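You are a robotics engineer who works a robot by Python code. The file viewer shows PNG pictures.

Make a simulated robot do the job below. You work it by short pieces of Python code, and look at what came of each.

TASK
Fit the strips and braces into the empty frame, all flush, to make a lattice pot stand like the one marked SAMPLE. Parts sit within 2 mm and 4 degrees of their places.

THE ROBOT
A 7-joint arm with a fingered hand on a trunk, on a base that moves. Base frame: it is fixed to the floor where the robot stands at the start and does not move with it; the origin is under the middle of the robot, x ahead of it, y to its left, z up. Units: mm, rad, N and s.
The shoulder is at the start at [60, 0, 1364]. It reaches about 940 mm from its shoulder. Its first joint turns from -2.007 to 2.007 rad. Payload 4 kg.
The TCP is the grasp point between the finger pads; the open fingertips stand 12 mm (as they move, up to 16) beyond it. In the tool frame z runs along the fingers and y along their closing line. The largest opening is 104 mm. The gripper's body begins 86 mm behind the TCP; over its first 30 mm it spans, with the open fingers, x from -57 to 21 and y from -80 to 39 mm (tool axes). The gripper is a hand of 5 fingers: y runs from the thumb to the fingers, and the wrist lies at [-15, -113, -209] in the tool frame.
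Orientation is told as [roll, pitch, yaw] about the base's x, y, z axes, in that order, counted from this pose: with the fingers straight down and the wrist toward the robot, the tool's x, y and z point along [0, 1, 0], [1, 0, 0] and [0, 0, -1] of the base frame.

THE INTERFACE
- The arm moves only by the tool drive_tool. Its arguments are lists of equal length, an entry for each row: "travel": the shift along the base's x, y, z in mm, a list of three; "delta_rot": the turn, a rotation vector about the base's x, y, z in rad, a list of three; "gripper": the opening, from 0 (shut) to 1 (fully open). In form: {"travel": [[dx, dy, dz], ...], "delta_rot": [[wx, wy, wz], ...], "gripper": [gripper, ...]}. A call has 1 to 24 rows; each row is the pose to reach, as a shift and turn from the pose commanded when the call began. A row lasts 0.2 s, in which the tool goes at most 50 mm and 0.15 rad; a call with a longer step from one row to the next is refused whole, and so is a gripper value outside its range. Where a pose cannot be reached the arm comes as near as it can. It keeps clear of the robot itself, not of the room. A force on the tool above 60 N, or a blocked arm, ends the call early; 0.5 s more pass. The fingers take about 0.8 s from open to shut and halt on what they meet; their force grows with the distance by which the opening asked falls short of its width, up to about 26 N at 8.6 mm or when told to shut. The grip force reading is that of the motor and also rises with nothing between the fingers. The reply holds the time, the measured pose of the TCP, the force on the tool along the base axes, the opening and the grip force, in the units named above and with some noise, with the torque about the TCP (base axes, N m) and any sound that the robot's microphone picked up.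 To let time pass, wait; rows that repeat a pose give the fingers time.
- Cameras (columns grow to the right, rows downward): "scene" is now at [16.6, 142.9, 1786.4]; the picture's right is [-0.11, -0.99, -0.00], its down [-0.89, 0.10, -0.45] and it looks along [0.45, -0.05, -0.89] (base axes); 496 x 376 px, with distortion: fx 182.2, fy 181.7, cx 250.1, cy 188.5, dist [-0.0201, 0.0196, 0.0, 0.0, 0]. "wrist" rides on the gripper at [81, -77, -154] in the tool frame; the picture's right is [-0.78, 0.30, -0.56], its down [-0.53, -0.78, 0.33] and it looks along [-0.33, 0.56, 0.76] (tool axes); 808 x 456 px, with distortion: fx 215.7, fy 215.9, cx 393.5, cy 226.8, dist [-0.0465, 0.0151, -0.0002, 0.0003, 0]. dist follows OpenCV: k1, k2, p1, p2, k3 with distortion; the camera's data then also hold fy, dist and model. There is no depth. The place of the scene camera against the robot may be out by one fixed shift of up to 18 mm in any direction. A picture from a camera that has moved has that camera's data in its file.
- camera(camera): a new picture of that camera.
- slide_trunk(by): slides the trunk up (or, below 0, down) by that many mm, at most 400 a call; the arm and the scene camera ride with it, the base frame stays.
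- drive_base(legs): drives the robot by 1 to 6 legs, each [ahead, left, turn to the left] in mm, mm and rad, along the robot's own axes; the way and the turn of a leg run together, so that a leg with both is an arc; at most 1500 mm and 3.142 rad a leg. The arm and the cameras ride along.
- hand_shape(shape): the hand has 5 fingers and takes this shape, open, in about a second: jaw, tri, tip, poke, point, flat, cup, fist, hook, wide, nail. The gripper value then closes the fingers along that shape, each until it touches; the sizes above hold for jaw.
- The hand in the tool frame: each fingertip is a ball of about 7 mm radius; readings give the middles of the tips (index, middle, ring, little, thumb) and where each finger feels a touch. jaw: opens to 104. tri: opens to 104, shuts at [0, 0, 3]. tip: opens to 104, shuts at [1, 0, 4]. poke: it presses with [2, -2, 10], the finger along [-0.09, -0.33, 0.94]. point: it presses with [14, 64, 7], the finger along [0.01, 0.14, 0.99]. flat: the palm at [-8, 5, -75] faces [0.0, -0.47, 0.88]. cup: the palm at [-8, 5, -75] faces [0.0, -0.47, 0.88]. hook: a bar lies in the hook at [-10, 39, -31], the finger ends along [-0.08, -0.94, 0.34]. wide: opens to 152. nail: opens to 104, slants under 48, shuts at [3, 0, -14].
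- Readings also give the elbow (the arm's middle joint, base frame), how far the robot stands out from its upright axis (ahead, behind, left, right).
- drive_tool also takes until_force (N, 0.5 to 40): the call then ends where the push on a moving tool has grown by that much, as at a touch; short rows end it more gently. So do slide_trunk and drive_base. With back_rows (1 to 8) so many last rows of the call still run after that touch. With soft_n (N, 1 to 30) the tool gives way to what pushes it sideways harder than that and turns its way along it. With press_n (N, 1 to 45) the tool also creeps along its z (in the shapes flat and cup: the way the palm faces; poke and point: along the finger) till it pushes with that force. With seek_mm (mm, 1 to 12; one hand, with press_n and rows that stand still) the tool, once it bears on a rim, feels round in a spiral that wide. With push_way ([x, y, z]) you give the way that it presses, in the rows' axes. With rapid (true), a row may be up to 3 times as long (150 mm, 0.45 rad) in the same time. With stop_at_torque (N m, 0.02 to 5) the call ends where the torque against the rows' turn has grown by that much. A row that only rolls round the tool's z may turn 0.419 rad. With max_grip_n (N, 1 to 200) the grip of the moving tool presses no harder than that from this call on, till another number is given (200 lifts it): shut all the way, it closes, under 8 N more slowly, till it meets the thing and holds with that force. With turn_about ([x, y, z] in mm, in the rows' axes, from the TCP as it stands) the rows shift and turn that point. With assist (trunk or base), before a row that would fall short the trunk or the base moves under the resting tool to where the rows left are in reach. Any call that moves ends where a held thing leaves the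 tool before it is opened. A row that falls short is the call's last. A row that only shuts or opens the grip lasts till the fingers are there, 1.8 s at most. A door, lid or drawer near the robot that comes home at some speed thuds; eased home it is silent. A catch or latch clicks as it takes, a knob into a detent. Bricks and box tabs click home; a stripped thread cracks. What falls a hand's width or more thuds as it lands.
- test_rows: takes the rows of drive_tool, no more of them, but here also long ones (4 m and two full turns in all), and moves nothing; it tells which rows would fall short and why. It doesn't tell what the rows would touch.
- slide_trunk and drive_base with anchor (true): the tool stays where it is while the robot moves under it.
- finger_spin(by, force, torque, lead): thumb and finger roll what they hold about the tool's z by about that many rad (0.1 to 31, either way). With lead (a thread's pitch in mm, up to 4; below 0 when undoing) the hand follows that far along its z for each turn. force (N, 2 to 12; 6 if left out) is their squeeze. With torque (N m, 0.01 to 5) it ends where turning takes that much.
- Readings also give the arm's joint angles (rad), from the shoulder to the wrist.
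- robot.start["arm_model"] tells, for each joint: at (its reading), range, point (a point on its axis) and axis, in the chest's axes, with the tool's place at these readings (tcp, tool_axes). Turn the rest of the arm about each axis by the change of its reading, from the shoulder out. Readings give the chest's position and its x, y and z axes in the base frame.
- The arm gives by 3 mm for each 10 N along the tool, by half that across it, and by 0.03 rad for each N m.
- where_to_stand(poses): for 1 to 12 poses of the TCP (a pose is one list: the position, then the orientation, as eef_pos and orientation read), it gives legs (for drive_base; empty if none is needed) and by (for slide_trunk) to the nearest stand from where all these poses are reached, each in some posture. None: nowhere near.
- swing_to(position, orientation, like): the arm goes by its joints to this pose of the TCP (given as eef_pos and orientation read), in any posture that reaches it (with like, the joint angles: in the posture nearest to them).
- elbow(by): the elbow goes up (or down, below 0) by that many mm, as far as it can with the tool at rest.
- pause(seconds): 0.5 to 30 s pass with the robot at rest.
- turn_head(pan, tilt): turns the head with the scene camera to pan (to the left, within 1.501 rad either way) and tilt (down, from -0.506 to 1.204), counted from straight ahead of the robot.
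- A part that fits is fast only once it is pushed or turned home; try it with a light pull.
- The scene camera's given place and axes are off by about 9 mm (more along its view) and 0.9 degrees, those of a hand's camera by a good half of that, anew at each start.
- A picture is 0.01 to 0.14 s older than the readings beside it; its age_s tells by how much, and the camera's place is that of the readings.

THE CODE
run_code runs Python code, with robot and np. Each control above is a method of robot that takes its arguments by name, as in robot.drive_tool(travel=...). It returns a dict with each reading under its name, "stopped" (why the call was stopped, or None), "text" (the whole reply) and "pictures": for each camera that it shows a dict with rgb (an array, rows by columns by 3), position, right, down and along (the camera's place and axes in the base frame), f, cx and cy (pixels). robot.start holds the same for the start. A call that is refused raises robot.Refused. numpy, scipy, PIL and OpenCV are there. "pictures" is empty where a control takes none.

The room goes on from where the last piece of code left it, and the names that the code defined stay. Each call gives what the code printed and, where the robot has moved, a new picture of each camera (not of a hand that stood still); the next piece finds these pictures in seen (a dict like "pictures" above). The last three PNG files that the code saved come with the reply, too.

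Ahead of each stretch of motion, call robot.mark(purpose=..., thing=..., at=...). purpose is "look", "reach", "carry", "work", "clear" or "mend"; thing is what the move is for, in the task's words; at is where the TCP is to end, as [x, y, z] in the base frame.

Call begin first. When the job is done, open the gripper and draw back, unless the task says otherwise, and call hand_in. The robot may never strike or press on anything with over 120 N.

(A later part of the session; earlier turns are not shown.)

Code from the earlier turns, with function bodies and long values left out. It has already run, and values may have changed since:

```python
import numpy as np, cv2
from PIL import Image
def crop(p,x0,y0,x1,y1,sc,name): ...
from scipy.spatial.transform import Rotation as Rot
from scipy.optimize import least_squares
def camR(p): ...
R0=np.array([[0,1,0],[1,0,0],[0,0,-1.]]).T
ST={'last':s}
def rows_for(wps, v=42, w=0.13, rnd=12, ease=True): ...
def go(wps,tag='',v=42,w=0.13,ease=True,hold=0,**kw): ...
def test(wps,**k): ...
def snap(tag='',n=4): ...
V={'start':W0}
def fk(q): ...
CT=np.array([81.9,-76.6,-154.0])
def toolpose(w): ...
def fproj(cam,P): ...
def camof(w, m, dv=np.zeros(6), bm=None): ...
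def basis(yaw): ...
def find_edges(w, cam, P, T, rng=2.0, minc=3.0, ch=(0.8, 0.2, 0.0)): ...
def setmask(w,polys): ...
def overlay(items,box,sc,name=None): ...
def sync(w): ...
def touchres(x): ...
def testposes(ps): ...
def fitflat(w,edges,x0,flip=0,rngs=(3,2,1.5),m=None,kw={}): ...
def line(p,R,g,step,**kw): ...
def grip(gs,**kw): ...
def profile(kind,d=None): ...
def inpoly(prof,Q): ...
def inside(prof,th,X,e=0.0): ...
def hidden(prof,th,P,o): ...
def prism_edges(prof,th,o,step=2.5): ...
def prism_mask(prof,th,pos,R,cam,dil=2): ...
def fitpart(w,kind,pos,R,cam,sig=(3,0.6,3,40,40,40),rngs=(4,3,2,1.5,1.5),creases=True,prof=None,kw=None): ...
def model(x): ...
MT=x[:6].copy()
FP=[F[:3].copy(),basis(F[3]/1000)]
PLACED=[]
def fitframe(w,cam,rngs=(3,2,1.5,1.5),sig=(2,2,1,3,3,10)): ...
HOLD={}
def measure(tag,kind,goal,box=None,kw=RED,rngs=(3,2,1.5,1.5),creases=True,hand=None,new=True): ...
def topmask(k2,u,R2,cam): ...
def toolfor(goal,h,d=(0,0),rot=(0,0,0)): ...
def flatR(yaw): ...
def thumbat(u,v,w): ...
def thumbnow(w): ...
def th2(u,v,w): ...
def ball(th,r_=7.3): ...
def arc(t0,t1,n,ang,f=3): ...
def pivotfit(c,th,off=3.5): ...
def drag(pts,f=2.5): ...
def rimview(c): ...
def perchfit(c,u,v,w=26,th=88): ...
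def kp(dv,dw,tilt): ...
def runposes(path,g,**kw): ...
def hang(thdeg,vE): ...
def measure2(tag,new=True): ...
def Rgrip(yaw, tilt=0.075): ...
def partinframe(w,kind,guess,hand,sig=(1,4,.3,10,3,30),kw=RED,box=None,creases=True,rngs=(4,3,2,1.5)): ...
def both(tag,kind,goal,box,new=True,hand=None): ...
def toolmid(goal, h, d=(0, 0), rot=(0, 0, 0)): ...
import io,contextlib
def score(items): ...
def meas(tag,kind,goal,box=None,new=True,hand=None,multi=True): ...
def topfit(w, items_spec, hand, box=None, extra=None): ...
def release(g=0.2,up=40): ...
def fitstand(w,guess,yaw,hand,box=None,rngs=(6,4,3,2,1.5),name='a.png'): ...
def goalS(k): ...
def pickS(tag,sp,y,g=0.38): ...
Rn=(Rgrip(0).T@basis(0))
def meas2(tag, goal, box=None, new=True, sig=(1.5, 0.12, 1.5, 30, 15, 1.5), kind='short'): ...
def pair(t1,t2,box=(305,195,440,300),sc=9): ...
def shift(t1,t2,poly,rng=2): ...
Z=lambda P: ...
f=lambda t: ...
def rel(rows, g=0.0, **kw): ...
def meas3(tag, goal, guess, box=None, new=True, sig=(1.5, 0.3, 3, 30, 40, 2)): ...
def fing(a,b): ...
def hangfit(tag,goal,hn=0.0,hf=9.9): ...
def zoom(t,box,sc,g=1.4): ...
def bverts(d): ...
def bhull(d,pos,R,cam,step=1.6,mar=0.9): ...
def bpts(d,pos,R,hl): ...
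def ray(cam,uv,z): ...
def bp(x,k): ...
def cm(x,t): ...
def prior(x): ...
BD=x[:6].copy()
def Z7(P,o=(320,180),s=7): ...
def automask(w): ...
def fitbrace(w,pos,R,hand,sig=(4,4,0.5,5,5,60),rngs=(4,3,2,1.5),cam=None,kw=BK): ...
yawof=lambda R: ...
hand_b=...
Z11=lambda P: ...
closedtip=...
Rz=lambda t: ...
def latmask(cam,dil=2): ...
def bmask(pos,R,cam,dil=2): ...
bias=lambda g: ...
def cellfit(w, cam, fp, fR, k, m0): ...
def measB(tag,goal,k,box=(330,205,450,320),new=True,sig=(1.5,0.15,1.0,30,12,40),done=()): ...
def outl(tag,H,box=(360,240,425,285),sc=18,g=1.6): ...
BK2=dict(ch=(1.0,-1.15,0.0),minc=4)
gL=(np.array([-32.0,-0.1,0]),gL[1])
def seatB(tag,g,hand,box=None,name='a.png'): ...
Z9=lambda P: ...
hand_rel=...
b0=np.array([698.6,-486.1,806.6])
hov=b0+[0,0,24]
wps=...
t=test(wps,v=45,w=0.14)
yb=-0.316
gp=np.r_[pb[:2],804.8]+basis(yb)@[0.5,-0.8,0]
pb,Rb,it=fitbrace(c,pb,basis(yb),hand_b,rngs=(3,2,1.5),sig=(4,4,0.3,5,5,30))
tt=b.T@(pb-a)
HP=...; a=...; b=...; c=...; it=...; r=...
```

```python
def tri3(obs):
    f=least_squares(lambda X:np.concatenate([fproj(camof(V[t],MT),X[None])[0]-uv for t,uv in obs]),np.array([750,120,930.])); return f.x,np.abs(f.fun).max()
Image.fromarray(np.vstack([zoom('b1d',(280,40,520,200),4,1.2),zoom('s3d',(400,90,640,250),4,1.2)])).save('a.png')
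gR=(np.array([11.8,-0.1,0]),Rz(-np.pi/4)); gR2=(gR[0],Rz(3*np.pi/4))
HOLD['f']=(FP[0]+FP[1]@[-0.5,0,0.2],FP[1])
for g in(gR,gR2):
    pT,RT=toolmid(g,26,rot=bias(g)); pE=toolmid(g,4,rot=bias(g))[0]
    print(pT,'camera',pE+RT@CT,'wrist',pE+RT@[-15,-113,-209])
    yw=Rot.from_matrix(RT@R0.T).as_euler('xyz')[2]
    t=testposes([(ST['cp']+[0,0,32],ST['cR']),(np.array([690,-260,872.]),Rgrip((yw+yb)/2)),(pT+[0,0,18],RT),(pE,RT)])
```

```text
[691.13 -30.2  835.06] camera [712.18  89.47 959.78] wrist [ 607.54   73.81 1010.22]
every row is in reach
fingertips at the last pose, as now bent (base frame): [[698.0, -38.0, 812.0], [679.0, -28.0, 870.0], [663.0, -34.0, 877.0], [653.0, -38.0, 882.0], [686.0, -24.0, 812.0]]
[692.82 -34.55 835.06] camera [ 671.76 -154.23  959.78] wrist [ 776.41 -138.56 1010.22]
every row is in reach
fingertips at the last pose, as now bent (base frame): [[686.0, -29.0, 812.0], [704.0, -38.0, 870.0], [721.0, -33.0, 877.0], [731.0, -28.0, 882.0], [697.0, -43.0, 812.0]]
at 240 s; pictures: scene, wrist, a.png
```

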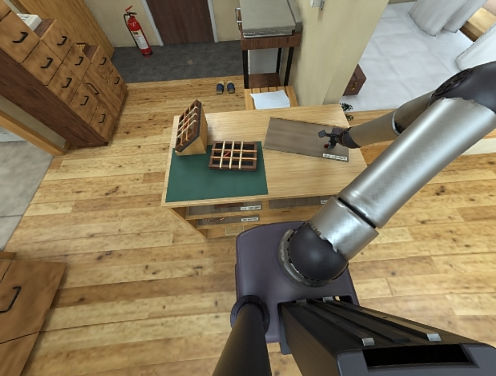

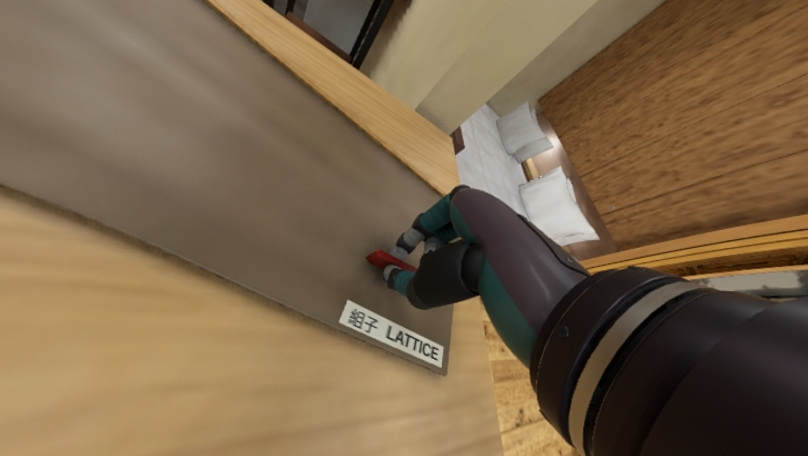

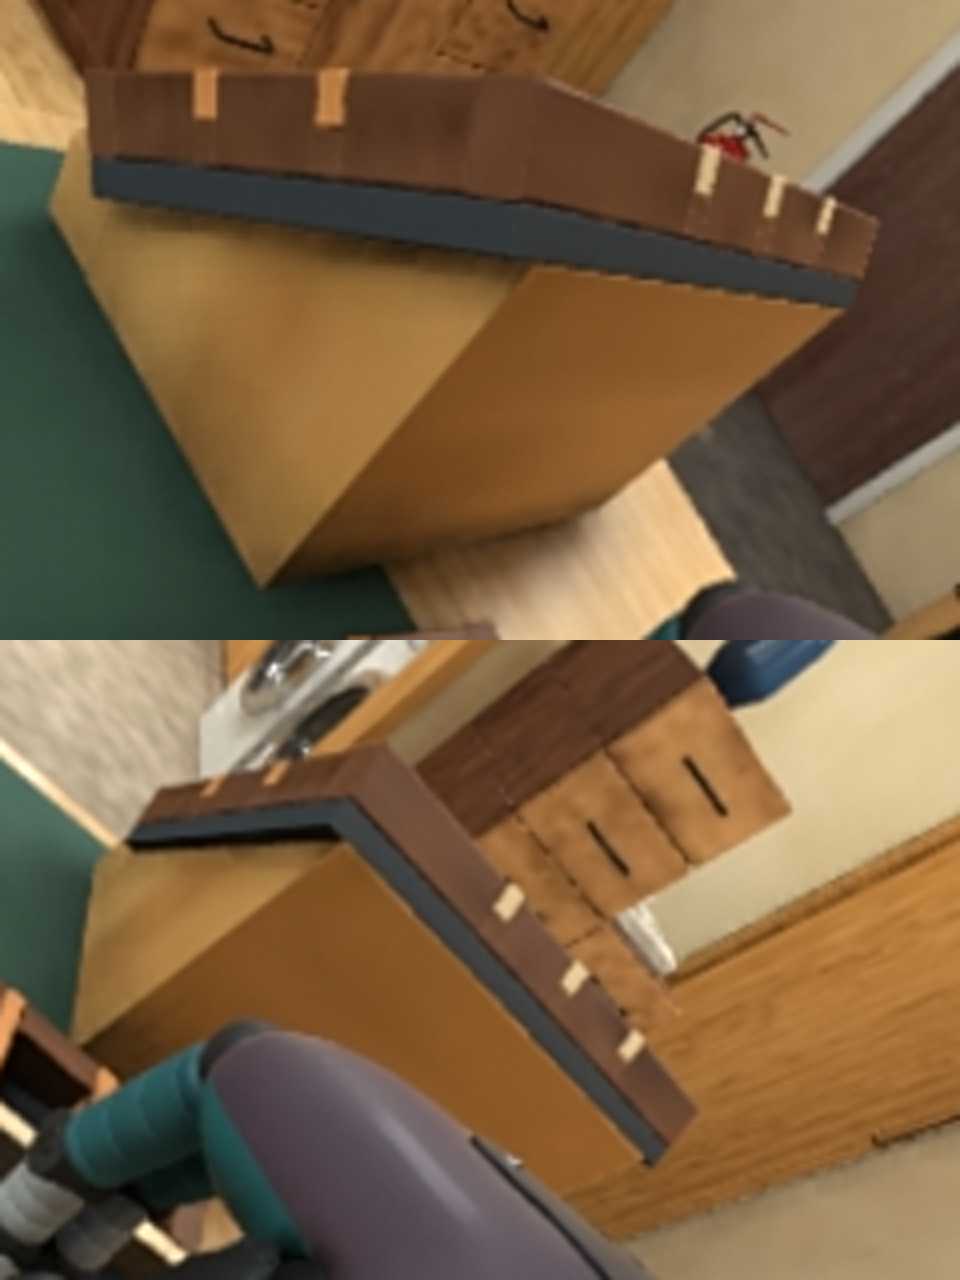

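```python
A=lambda x,y:np.array([280+x/4-.5,40+y/4-.5]); B=lambda x,y:np.array([400+x/4-.5,90+(y-640)/4-.5])
print(tri3([('b1d',A(535,76)),('s3d',B(388,742))]))
print(tri3([('b1d',A(518,258)),('s3d',B(333,822))]))
print(tri3([('b1d',A(880,220)),('s3d',B(697,1108))]))
print(tri3([('b1d',A(263,590)),('s3d',B(68,1050))]))
```

```text
(array([728.7 , 134.51, 933.41]), np.float64(0.5541389846364382))
(array([727.3 , 114.06, 912.85]), np.float64(0.8531874327168225))
(array([940.75, 129.99, 930.76]), np.float64(1.0316844431480376))
(array([731.94, 114.1 , 787.22]), np.float64(1.1569061546652506))
at 240 s; pictures: none, as the robot has not moved
```

```python
ss=[robot.camera(camera='scene')['pictures']['scene'] for _ in range(4)]
sc=dict(ss[-1]); sc['rgb']=np.mean([np.asarray(p['rgb'],float) for p in ss],0)
crop(sc,305,110,375,165,16,'a.png')
cp_=ST['cp']+ST['cR']@CT; X=(cp_-sc['position'])@camR(sc); print(cp_,X,(sc['f']*X[0]/X[2]+sc['cx']-305)*16,(sc['f']*X[1]/X[2]+sc['cy']-110)*16,'mm per zoomed px',X[2]/sc['f']/16)
print(r['text'])
```

```text
[ 639.1 -379.9  951.6] [ 269.61 -199.65  752.46] 166.11800441122432 482.5018803589837 mm per zoomed px 0.25811478232389806
time_s: 239.9
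eef_pos: [697.9, -485.8, 803.2]
orientation: [0.004, -0.075, -0.314]
wrist_force: [-0.2, 0.0, -0.5]
mean force: [-0.35, 0.07, 0.2]
ft_torque: [0.0, 0.02, 0.0]
gripper_width: 10.8
grip_force: 12.2
shape: tip
fingertips: [[2.2, 8.4, 2.1], [-7.8, -3.2, -55.9], [-25.6, -5.6, -64.8], [-35.9, -5.9, -69.2], [0.1, -9.4, 2.4]]
touch: [[0.7, 4.8, 3.5], -, -, -, [0.3, -2.9, 2.0]]
joint angles: [0.923, 1.014, 0.405, 1.684, 0.063, -0.176, -0.571]
elbow: [375.8, -434.0, 1295.4]
joints allow a turn about the tool's z of: [0.698, -2.967]
trunk travel left (down, up): [-692.0, 298.0]
robot x, y, heading: [137.2, -197.9, 0.001]
stands out: [597.0, 276.0, 276.0, 352.0]
chest position: [139.5, -197.7, 1112.7]
chest axes: [[1.0, -0.0033, -0.0014], [0.0033, 1.0, 0.0007], [0.0014, -0.0007, 1.0]]
head pan, tilt: [-0.112, 1.105]
at 240 s; pictures: a.png
```

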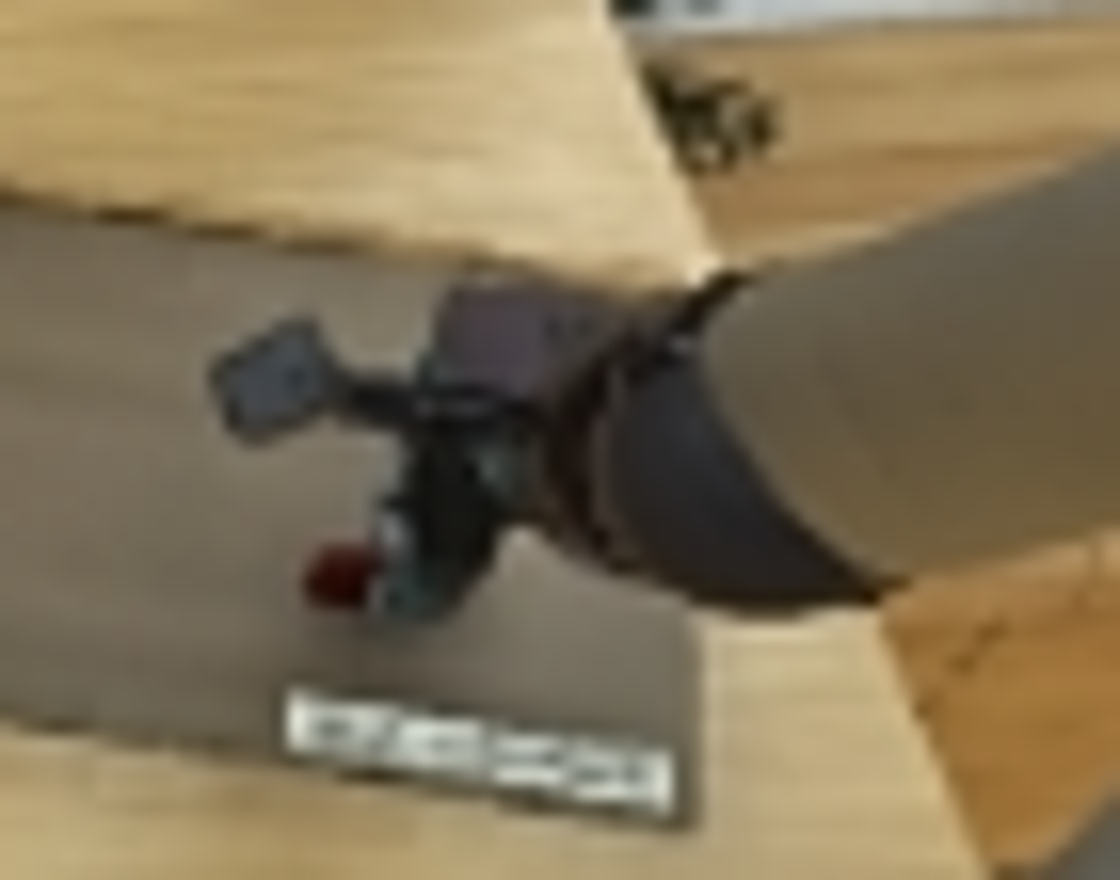

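```python
pT,RT=toolmid(gR,25,rot=tuple(10*gR[1][:,0]))
p0=ST['cp'].copy(); R_0=ST['cR']
wps=[(p0+[0,0,32],R_0,0.0,12),(np.array([692,-260,872.]),Rgrip(-0.68),0.0),(pT+[0,-4,18],RT,0.0),(pT,RT,0.0,8)]
t=test(wps,v=42,w=0.13); print(len(rows_for(wps,42,0.13)['travel']))
if 'every row' in t['text']:
    robot.mark(purpose='carry',thing='second brace',at=[float(v) for v in pT-[0,0,21]])
    r=go(wps); print(r.get('touch'),r['fingertips'])
    measB('b0d',gR,1,sig=(1.5,0.3,0.35,60,12,60),done=[gL])
    Image.fromarray(outl('b0d',HP,g=1.2)).save('b.png')
```

```text
every row is in reach
fingertips at the last pose, as now bent (base frame): [[698.0, -38.0, 833.0], [680.0, -29.0, 891.0], [663.0, -34.0, 899.0], [653.0, -39.0, 903.0], [687.0, -24.0, 833.0]]
18
t 244.7 stop None pos [693.1, -33.3, 835.0] ori [0.002, -0.087, -1.02] F [0.1, 0.5, 0.4] T [-0.02, -0.01, 0.0] w 8.7 gf 12.1
[[0.8, 5.0, 2.9], None, None, None, [0.9, -3.3, 1.7]] [[2.2, 8.4, 2.1], [-7.8, -1.9, -58.1], [-25.6, -4.3, -65.6], [-36.7, -5.9, -70.3], [0.4, -8.1, 2.0]]
tool [691.87 -32.19 835.4 ] [    0.67   -88.32 -1020.63]
brace dx [ -0.98   0.18   0.13  31.87  -7.02 -15.06] sd [0.16 0.19 0.28 8.05 9.64 6.38] score 40 of 88
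edges [(132, 0.29)]
frame dx [-0.36 -0.59  0.2  -1.16  0.19  0.83] sd [0.03 0.07 0.09 2.41 1.36 0.52]
walls {'left': np.float64(0.04), 'right': np.float64(-0.42), 'near': np.float64(-0.51), 'far': np.float64(0.16)}
cell [11.75 -0.17  0.  ] OFF top [ 1.05  2.38 26.46] rot (own axes) [ 45.26 -13.8  -16.82] | feet [ 2.16  3.1  26.15] [ 1.56  2.51 26.81]
at 245 s; pictures: scene, wrist, a.png, b.png
```

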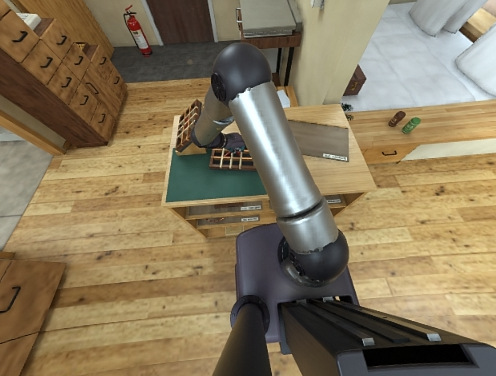

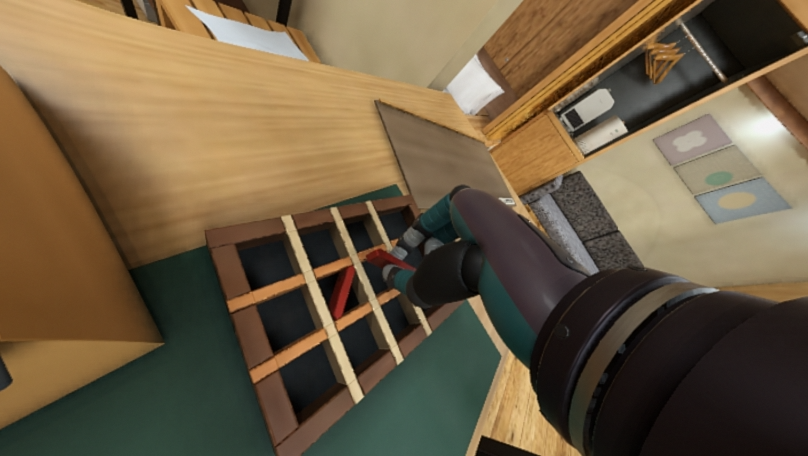

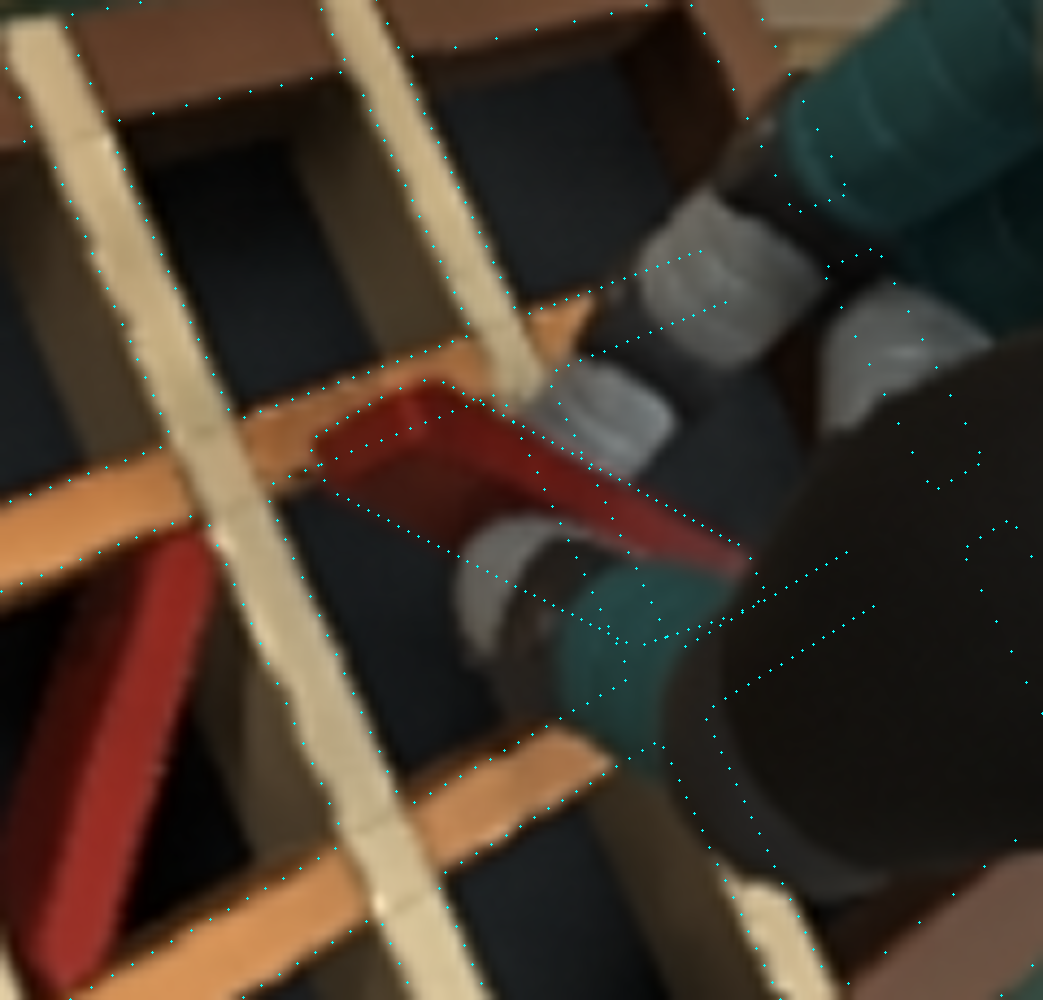

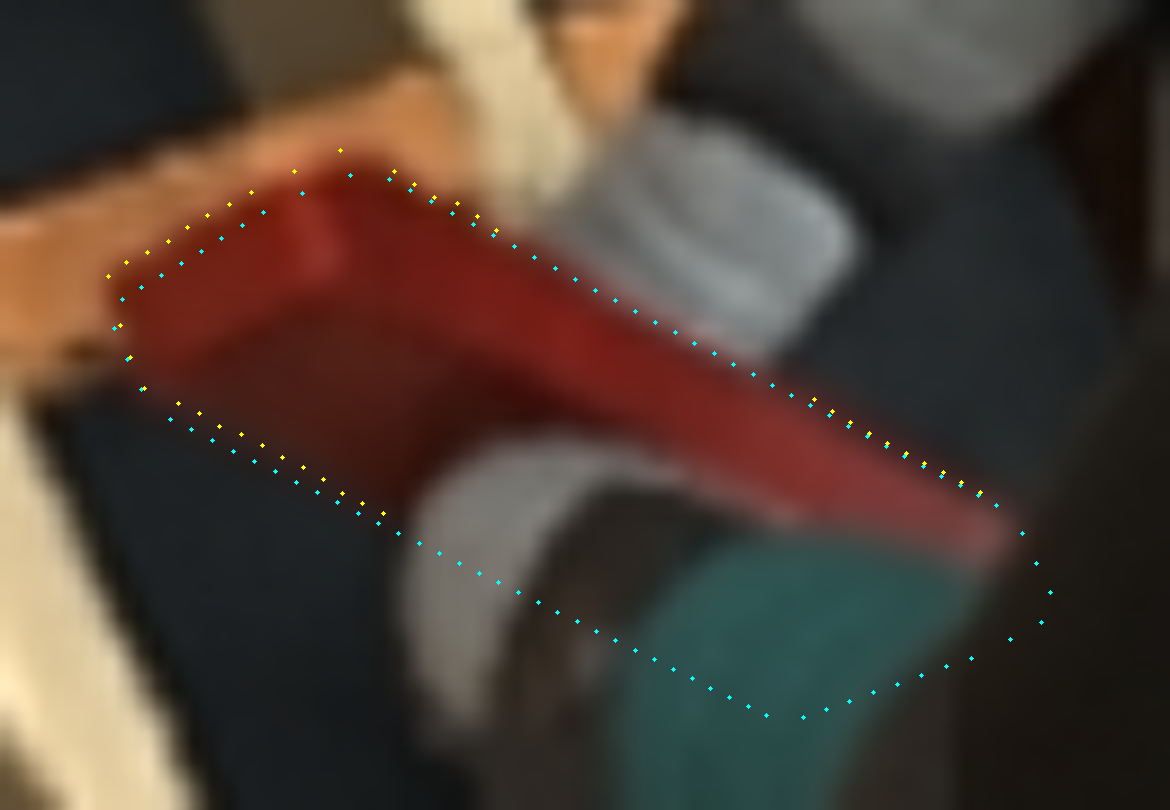

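```python
_fe=globals().get('_fe',find_edges)
def find_edges(w,cam,P,T,rng=2.0,minc=3.0,ch=(0.8,0.2,0.0)):
    if not isinstance(ch,str): return _fe(w,cam,P,T,rng,minc,ch)
    q=fproj(cam,P); t=fproj(cam,P+0.5*T)-q; t/=np.linalg.norm(t,axis=1)[:,None]; n=np.c_[t[:,1],-t[:,0]]
    ss=np.arange(-rng-1.8,rng+1.81,0.1); X=q[:,None]+ss[None,:,None]*n[:,None]
    I=np.asarray(w['rgb'],np.float32); C=cv2.remap(I,X[...,0].astype(np.float32),X[...,1].astype(np.float32),cv2.INTER_CUBIC)
    D=C[:,36:]-C[:,:-36]; sm=ss[18:-18]; G=(C[:,24:-12]-C[:,12:-24])
    redder=(D@[1,-1.6,0])>0; amp=np.linalg.norm(G,axis=2)*redder
    k=amp.argmax(1); a=amp[np.arange(len(k)),k]; ok=(k>0)&(k<len(sm)-1)&(a>minc)
    if w.get('mask') is not None:
        qi=np.clip(np.round(q).astype(int),0,[807,455]); ok&=w['mask'][qi[:,1],qi[:,0]]==0
    return q+sm[k][:,None]*n,n,ok,a
BK2=dict(ch='auto',minc=5)
w=V['b0c']; a,b=toolpose(w); q=fitbrace(w,a+b@HP['p'],b@HP['R'],closedtip,rngs=(2,1.5,1.2),sig=(2,2,0.1,50,3,80),kw=BK2)
HP=dict(p=b.T@(q[0]-a),R=b.T@q[1]); print('at pick',HP['p'],1000*Rot.from_matrix(Rn.T@HP['R']).as_rotvec())
measB('b0d',gR,1,sig=(1.5,0.3,0.3,60,10,60),done=[gL],new=False,box=None)
Image.fromarray(outl('b0c',HP,g=1.5)).save('a.png'); Image.fromarray(outl('b0d',HOLD,g=1.5)).save('b.png')
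seatB('b0d',gL,closedtip,(315,255,385,330),'c.png')
```

```text
brace dx [-0.21  0.16  0.   -3.01  0.09 13.37] sd [0.12 0.11 0.1  8.66 2.95 4.37] score 38 of 89
at pick [-0.19  2.47 -2.35] [-3.73 -7.26 87.65]
tool [691.87 -32.19 835.4 ] [    0.67   -88.32 -1020.63]
brace dx [ -0.62  -0.09  -0.04  20.89   3.16 -41.14] sd [0.16 0.17 0.25 9.38 8.62 6.38] score 35 of 88
edges [(132, 0.29)]
frame dx [-0.36 -0.59  0.2  -1.16  0.19  0.83] sd [0.03 0.07 0.09 2.41 1.36 0.52]
walls {'left': np.float64(0.04), 'right': np.float64(-0.42), 'near': np.float64(-0.51), 'far': np.float64(0.16)}
cell [11.75 -0.18  0.  ] OFF top [ 1.08  2.19 26.29] rot (own axes) [ 31.3   -3.36 -29.52] | feet [ 2.08  3.08 26.23] [ 1.04  2.06 26.37]
edges [(132, 0.29)]
frame dx [-0.36 -0.59  0.2  -1.16  0.19  0.83] sd [0.03 0.07 0.09 2.41 1.36 0.52]
brace dx [ 0.   -0.07  1.7   2.33 14.22 26.45] sd [ 0.5   0.37  0.95  6.33 17.75  6.97] score 55 of 101
seat [ 0.05 -0.05  1.7 ] [ 2.33 14.22 26.45]
at 245 s; pictures: a.png, b.png, c.png
```

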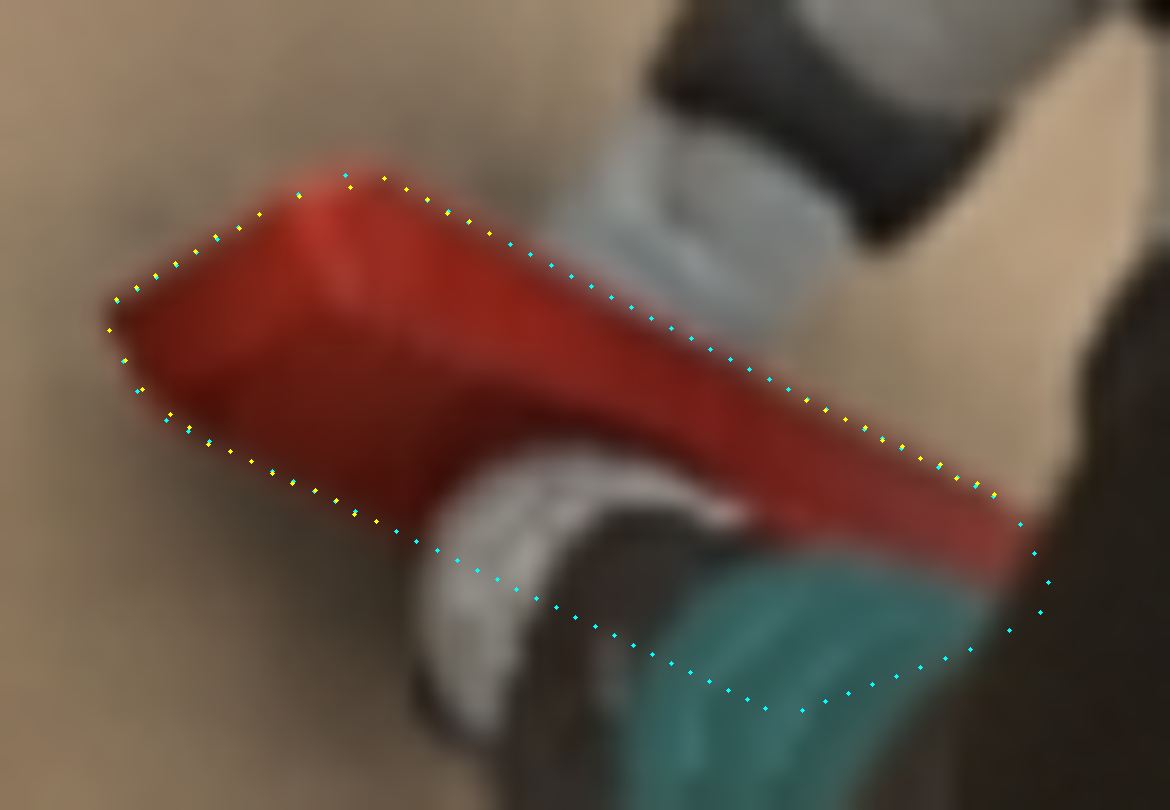

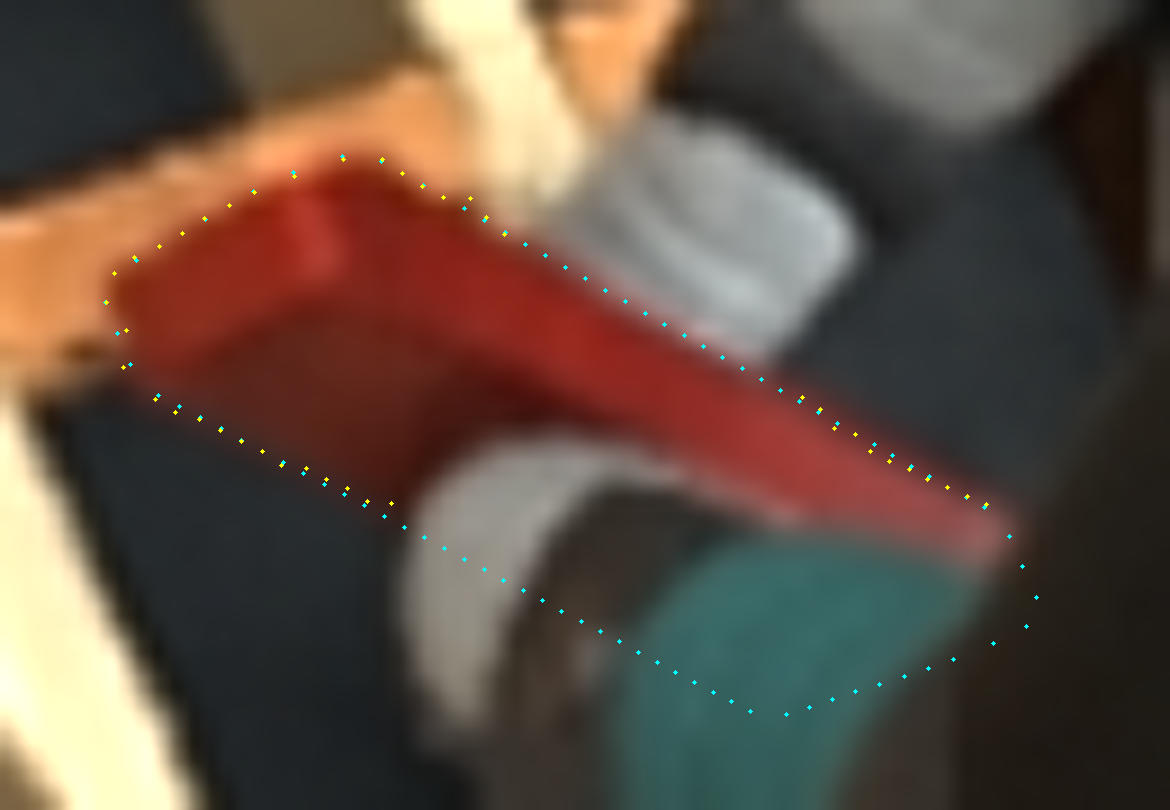

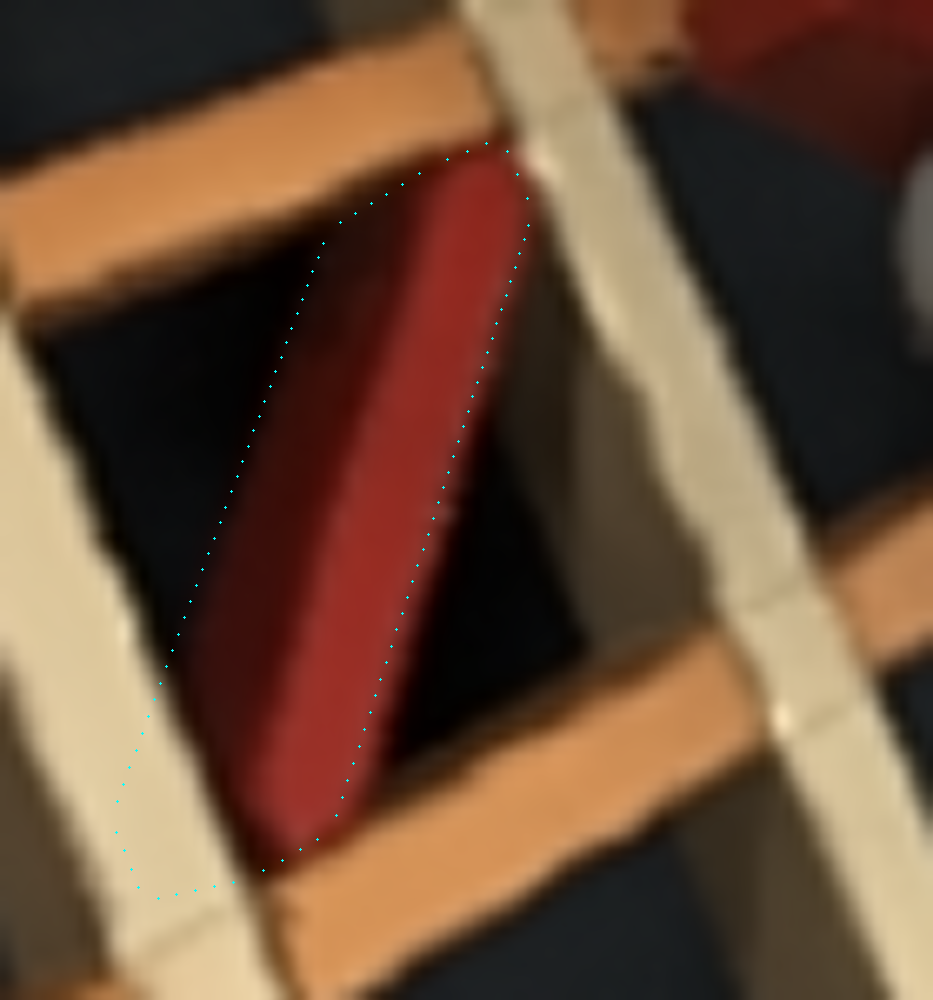

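```python
HOLD['R']=HOLD['R']@Rz(0.006)
HP=dict(p=HOLD['p'].copy(),R=HOLD['R'].copy())
gR=(np.array([11.8,-0.15,0]),gR[1])
p,R=toolmid(gR,22.2,rot=bias(gR)); print(p-ST['cp'])
r=line(p,R,0.0,1.4,first=3,until_force=2.5); print(r['touch'])
measB('b0e',gR,1,sig=(1.5,0.3,0.3,60,10,60),done=[gL])
Image.fromarray(outl('b0e',HP,g=1.5)).save('b.png')
```

```text
[-2.15  1.51 -4.06]
t 245.9 stop None pos [690.7, -31.8, 831.9] ori [0.007, -0.081, -1.001] F [0.0, -0.3, -0.6] T [-0.03, -0.01, 0.02] w 8.7 gf 11.7
[[1.3, 4.9, 3.8], None, None, None, [1.1, -3.1, 1.6]]
tool [690.79 -30.05 830.76] [    5.48   -81.02 -1000.1 ]
brace dx [ -0.16   0.11   0.11 -25.66   5.96  -1.74] sd [ 0.21  0.18  0.26 10.82  9.8   7.94] score 28 of 89
edges [(130, 0.21)]
frame dx [-0.58  1.14 -0.88  0.83  0.39  1.06] sd [0.03 0.07 0.08 2.42 1.31 0.52]
walls {'left': np.float64(0.06), 'right': np.float64(-0.23), 'near': np.float64(-0.4), 'far': np.float64(0.18)}
cell [11.85 -0.11  0.  ] OFF top [-0.81 -0.75 22.82] rot (own axes) [-2.62  6.5  -4.51] | feet [-0.85 -0.62 22.98] [-1.01 -0.77 22.66]
at 246 s; pictures: scene, wrist, a.png, b.png
```

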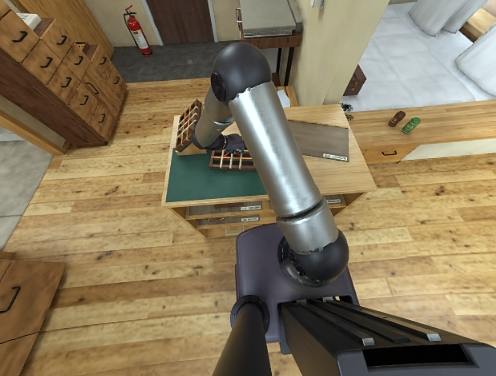

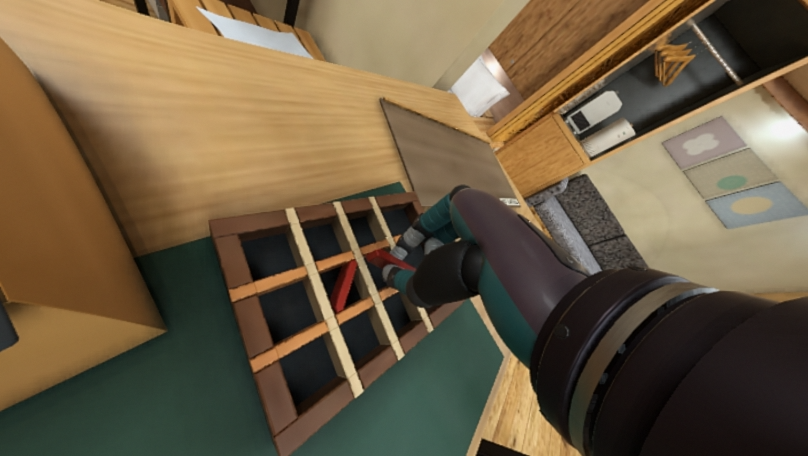

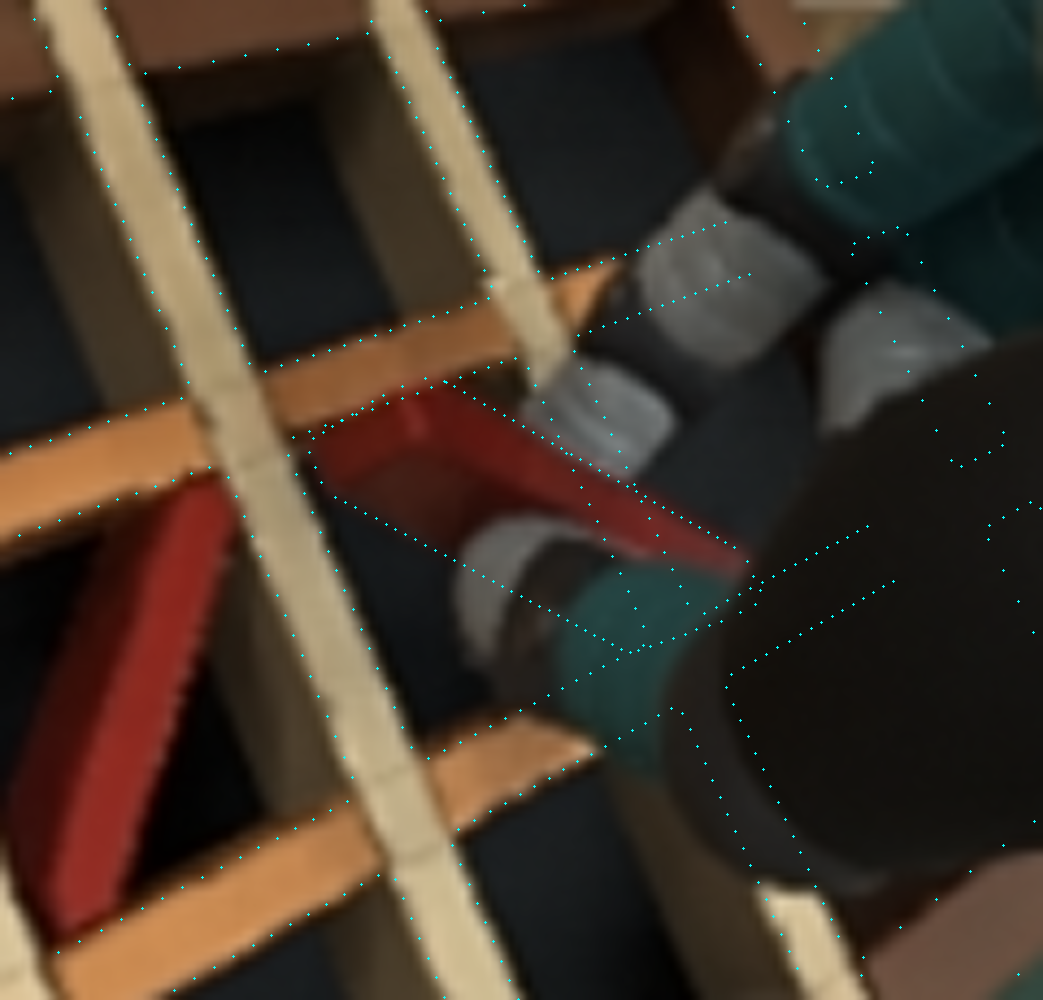

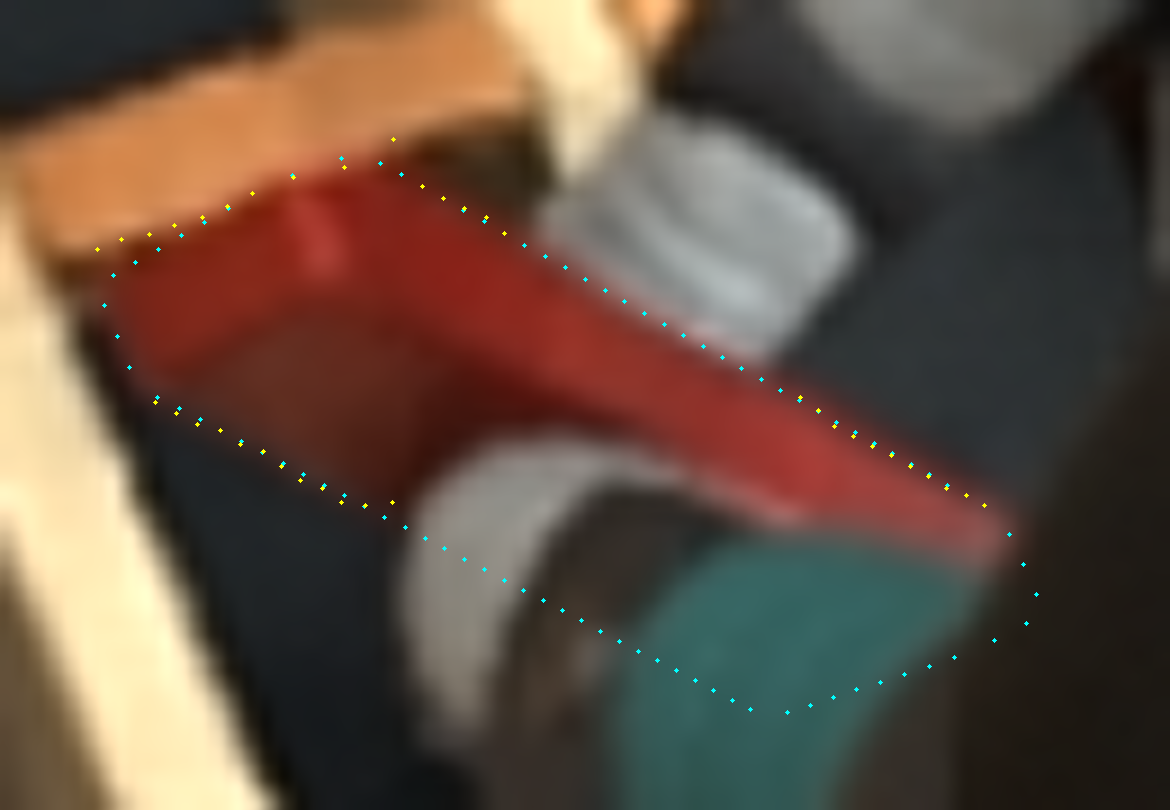

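```python
r=rel([(0.7,0.55,-z,3) for z in(0.4,1.2,2.2,3.2,4.4,5.8,7.5,9.5,11.5,13.5,15.2,16.6,17.6)],until_force=3.2); print(r['touch'])
measB('b0f',gR,1,sig=(1.5,0.3,0.5,40,40,40),done=[gL])
```

```text
t 248.7 stop stopped in row 12: the force on the tool changed by as much as was asked; the commanded pose now lies on the row's line, as far along as the tool got pos [688.4, -32.1, 820.1] ori [0.007, -0.081, -1.001] F [-0.3, -0.1, 1.1] T [0.04, 0.0, -0.04] w 8.6 gf 11.9
[[1.1, 5.2, 2.7], None, None, None, [1.4, -2.9, 1.9]]
tool [688.11 -32.18 819.66] [    4.     -79.71 -1001.56]
brace dx [ -1.41   0.08  -0.05  82.91 -43.45 -38.34] sd [ 0.22  0.23  0.37 10.47 21.01 13.09] score 18 of 89
edges [(127, 0.21)]
frame dx [ 0.67 -0.9  -0.11 -2.69  0.73 -0.96] sd [0.03 0.07 0.08 2.29 1.26 0.52]
walls {'left': np.float64(-0.58), 'right': np.float64(-0.55), 'near': np.float64(-0.59), 'far': np.float64(0.26)}
cell [11.37 -0.17  0.  ] OFF top [ 0.06 -0.11 10.79] rot (own axes) [107.2  -41.74 -41.34] | feet [2.91 1.47 9.95] [ 1.34  0.02 11.89]
at 249 s; pictures: scene, wrist, a.png
```

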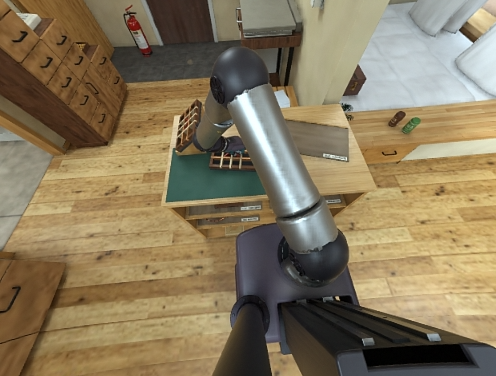

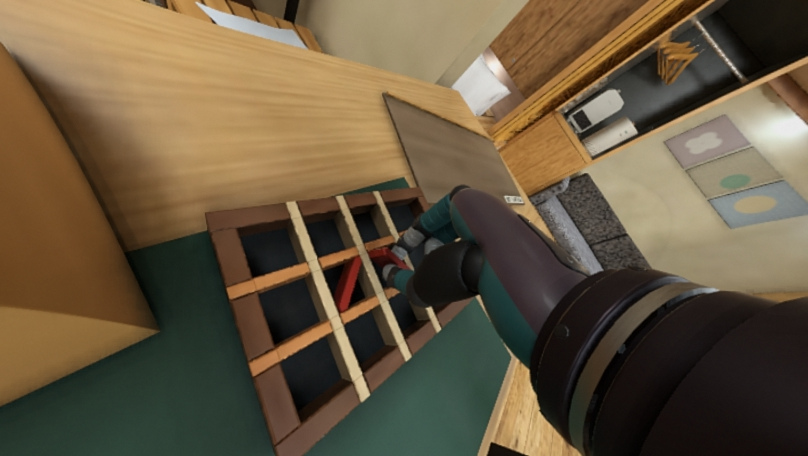

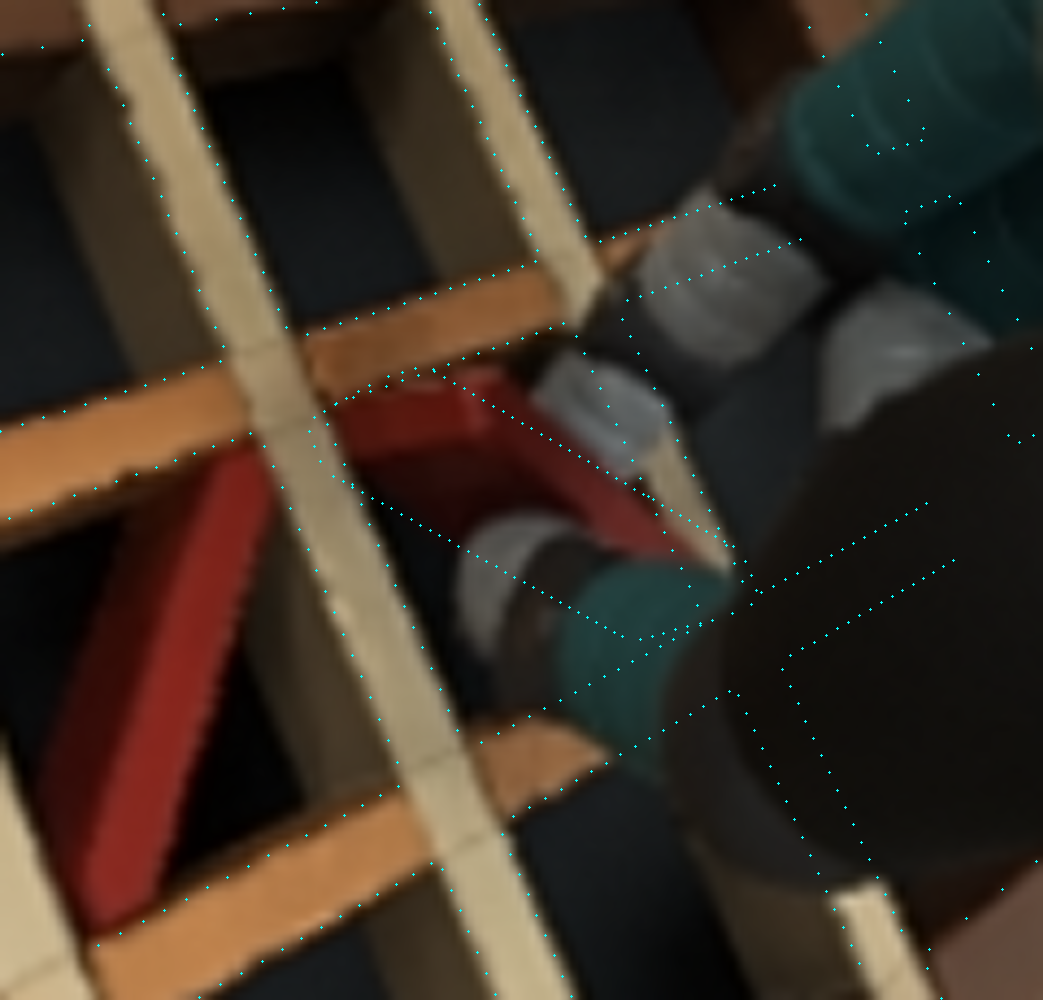

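```python
w=V['b0f']; cam=camof(w,MT); a,b=toolpose(w); fp,fR=HOLD['f']; cc=np.array([11.7,-0.15,0]); res=[]
setmask(w,closedtip); w['mask']|=bmask(fp+fR@gL[0],fR@gL[1],cam,2)
piv=np.array([1.2,HP['p'][1]-0.4,2.4])
for th_ in(0.2,0.27,0.34,0.41):
    Rr=HP['R']@Rot.from_rotvec([0,th_,0]).as_matrix()@HP['R'].T
    p_=piv+Rr@(HP['p']-piv); R_=Rr@HP['R']
    with contextlib.redirect_stdout(io.StringIO()):
        q=fitbrace(w,a+b@p_,b@R_,None,sig=(0.8,0.3,0.5,30,60,25),rngs=(3,2,1.5,1.2),kw=BK2)
    pos,R=q[:2]; loc=lambda z:gR[1].T@(fR.T@(pos+R@np.array(z)-fp)-cc)
    print(th_,round(score(q[2])),'top',loc([0,0,0]),1000*Rot.from_matrix(gR[1].T@fR.T@R).as_rotvec(),'near foot',loc([-24.5,0,-19.4]),'far foot',loc([24.5,0,-19.4]),'far top',loc([24.5,0,0]),'hand',b.T@(pos-a))
    res.append((score(q[2]),)+q)
s,pos,R,it=max(res,key=lambda t:t[0]); HOLD.update(p=b.T@(pos-a),R=b.T@R)
Image.fromarray(outl('b0f',HOLD,box=(355,235,425,285),sc=17,g=1.7)).save('a.png')
```

```text
0.2 29 top [ 1.95  0.15 11.61] [-14.8  248.8  -54.46] near foot [-26.55   1.36  -1.17] far foot [ 20.87  -1.37 -13.21] far top [25.66 -1.21  5.59] hand [-0.19  2.94 -3.04]
0.27 30 top [ 1.73  0.18 11.56] [ -4.69 269.79 -41.64] near foot [-27.03   1.22  -0.61] far foot [ 20.16  -0.83 -13.66] far top [25.33 -0.85  5.04] hand [ 0.03  2.95 -2.99]
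0.34 27 top [ 1.6   0.19 11.47] [  6.93 278.5  -31.69] near foot [-27.28   1.15  -0.45] far foot [ 19.81  -0.33 -13.92] far top [25.14 -0.55  4.73] hand [ 0.16  2.95 -2.89]
0.41 28 top [ 1.49  0.24 11.6 ] [ -6.03 299.23 -16.66] near foot [-27.64   0.59   0.29] far foot [ 19.18  -0.26 -14.15] far top [24.9  -0.19  4.38] hand [ 0.27  3.   -3.02]
at 249 s; pictures: a.png
```

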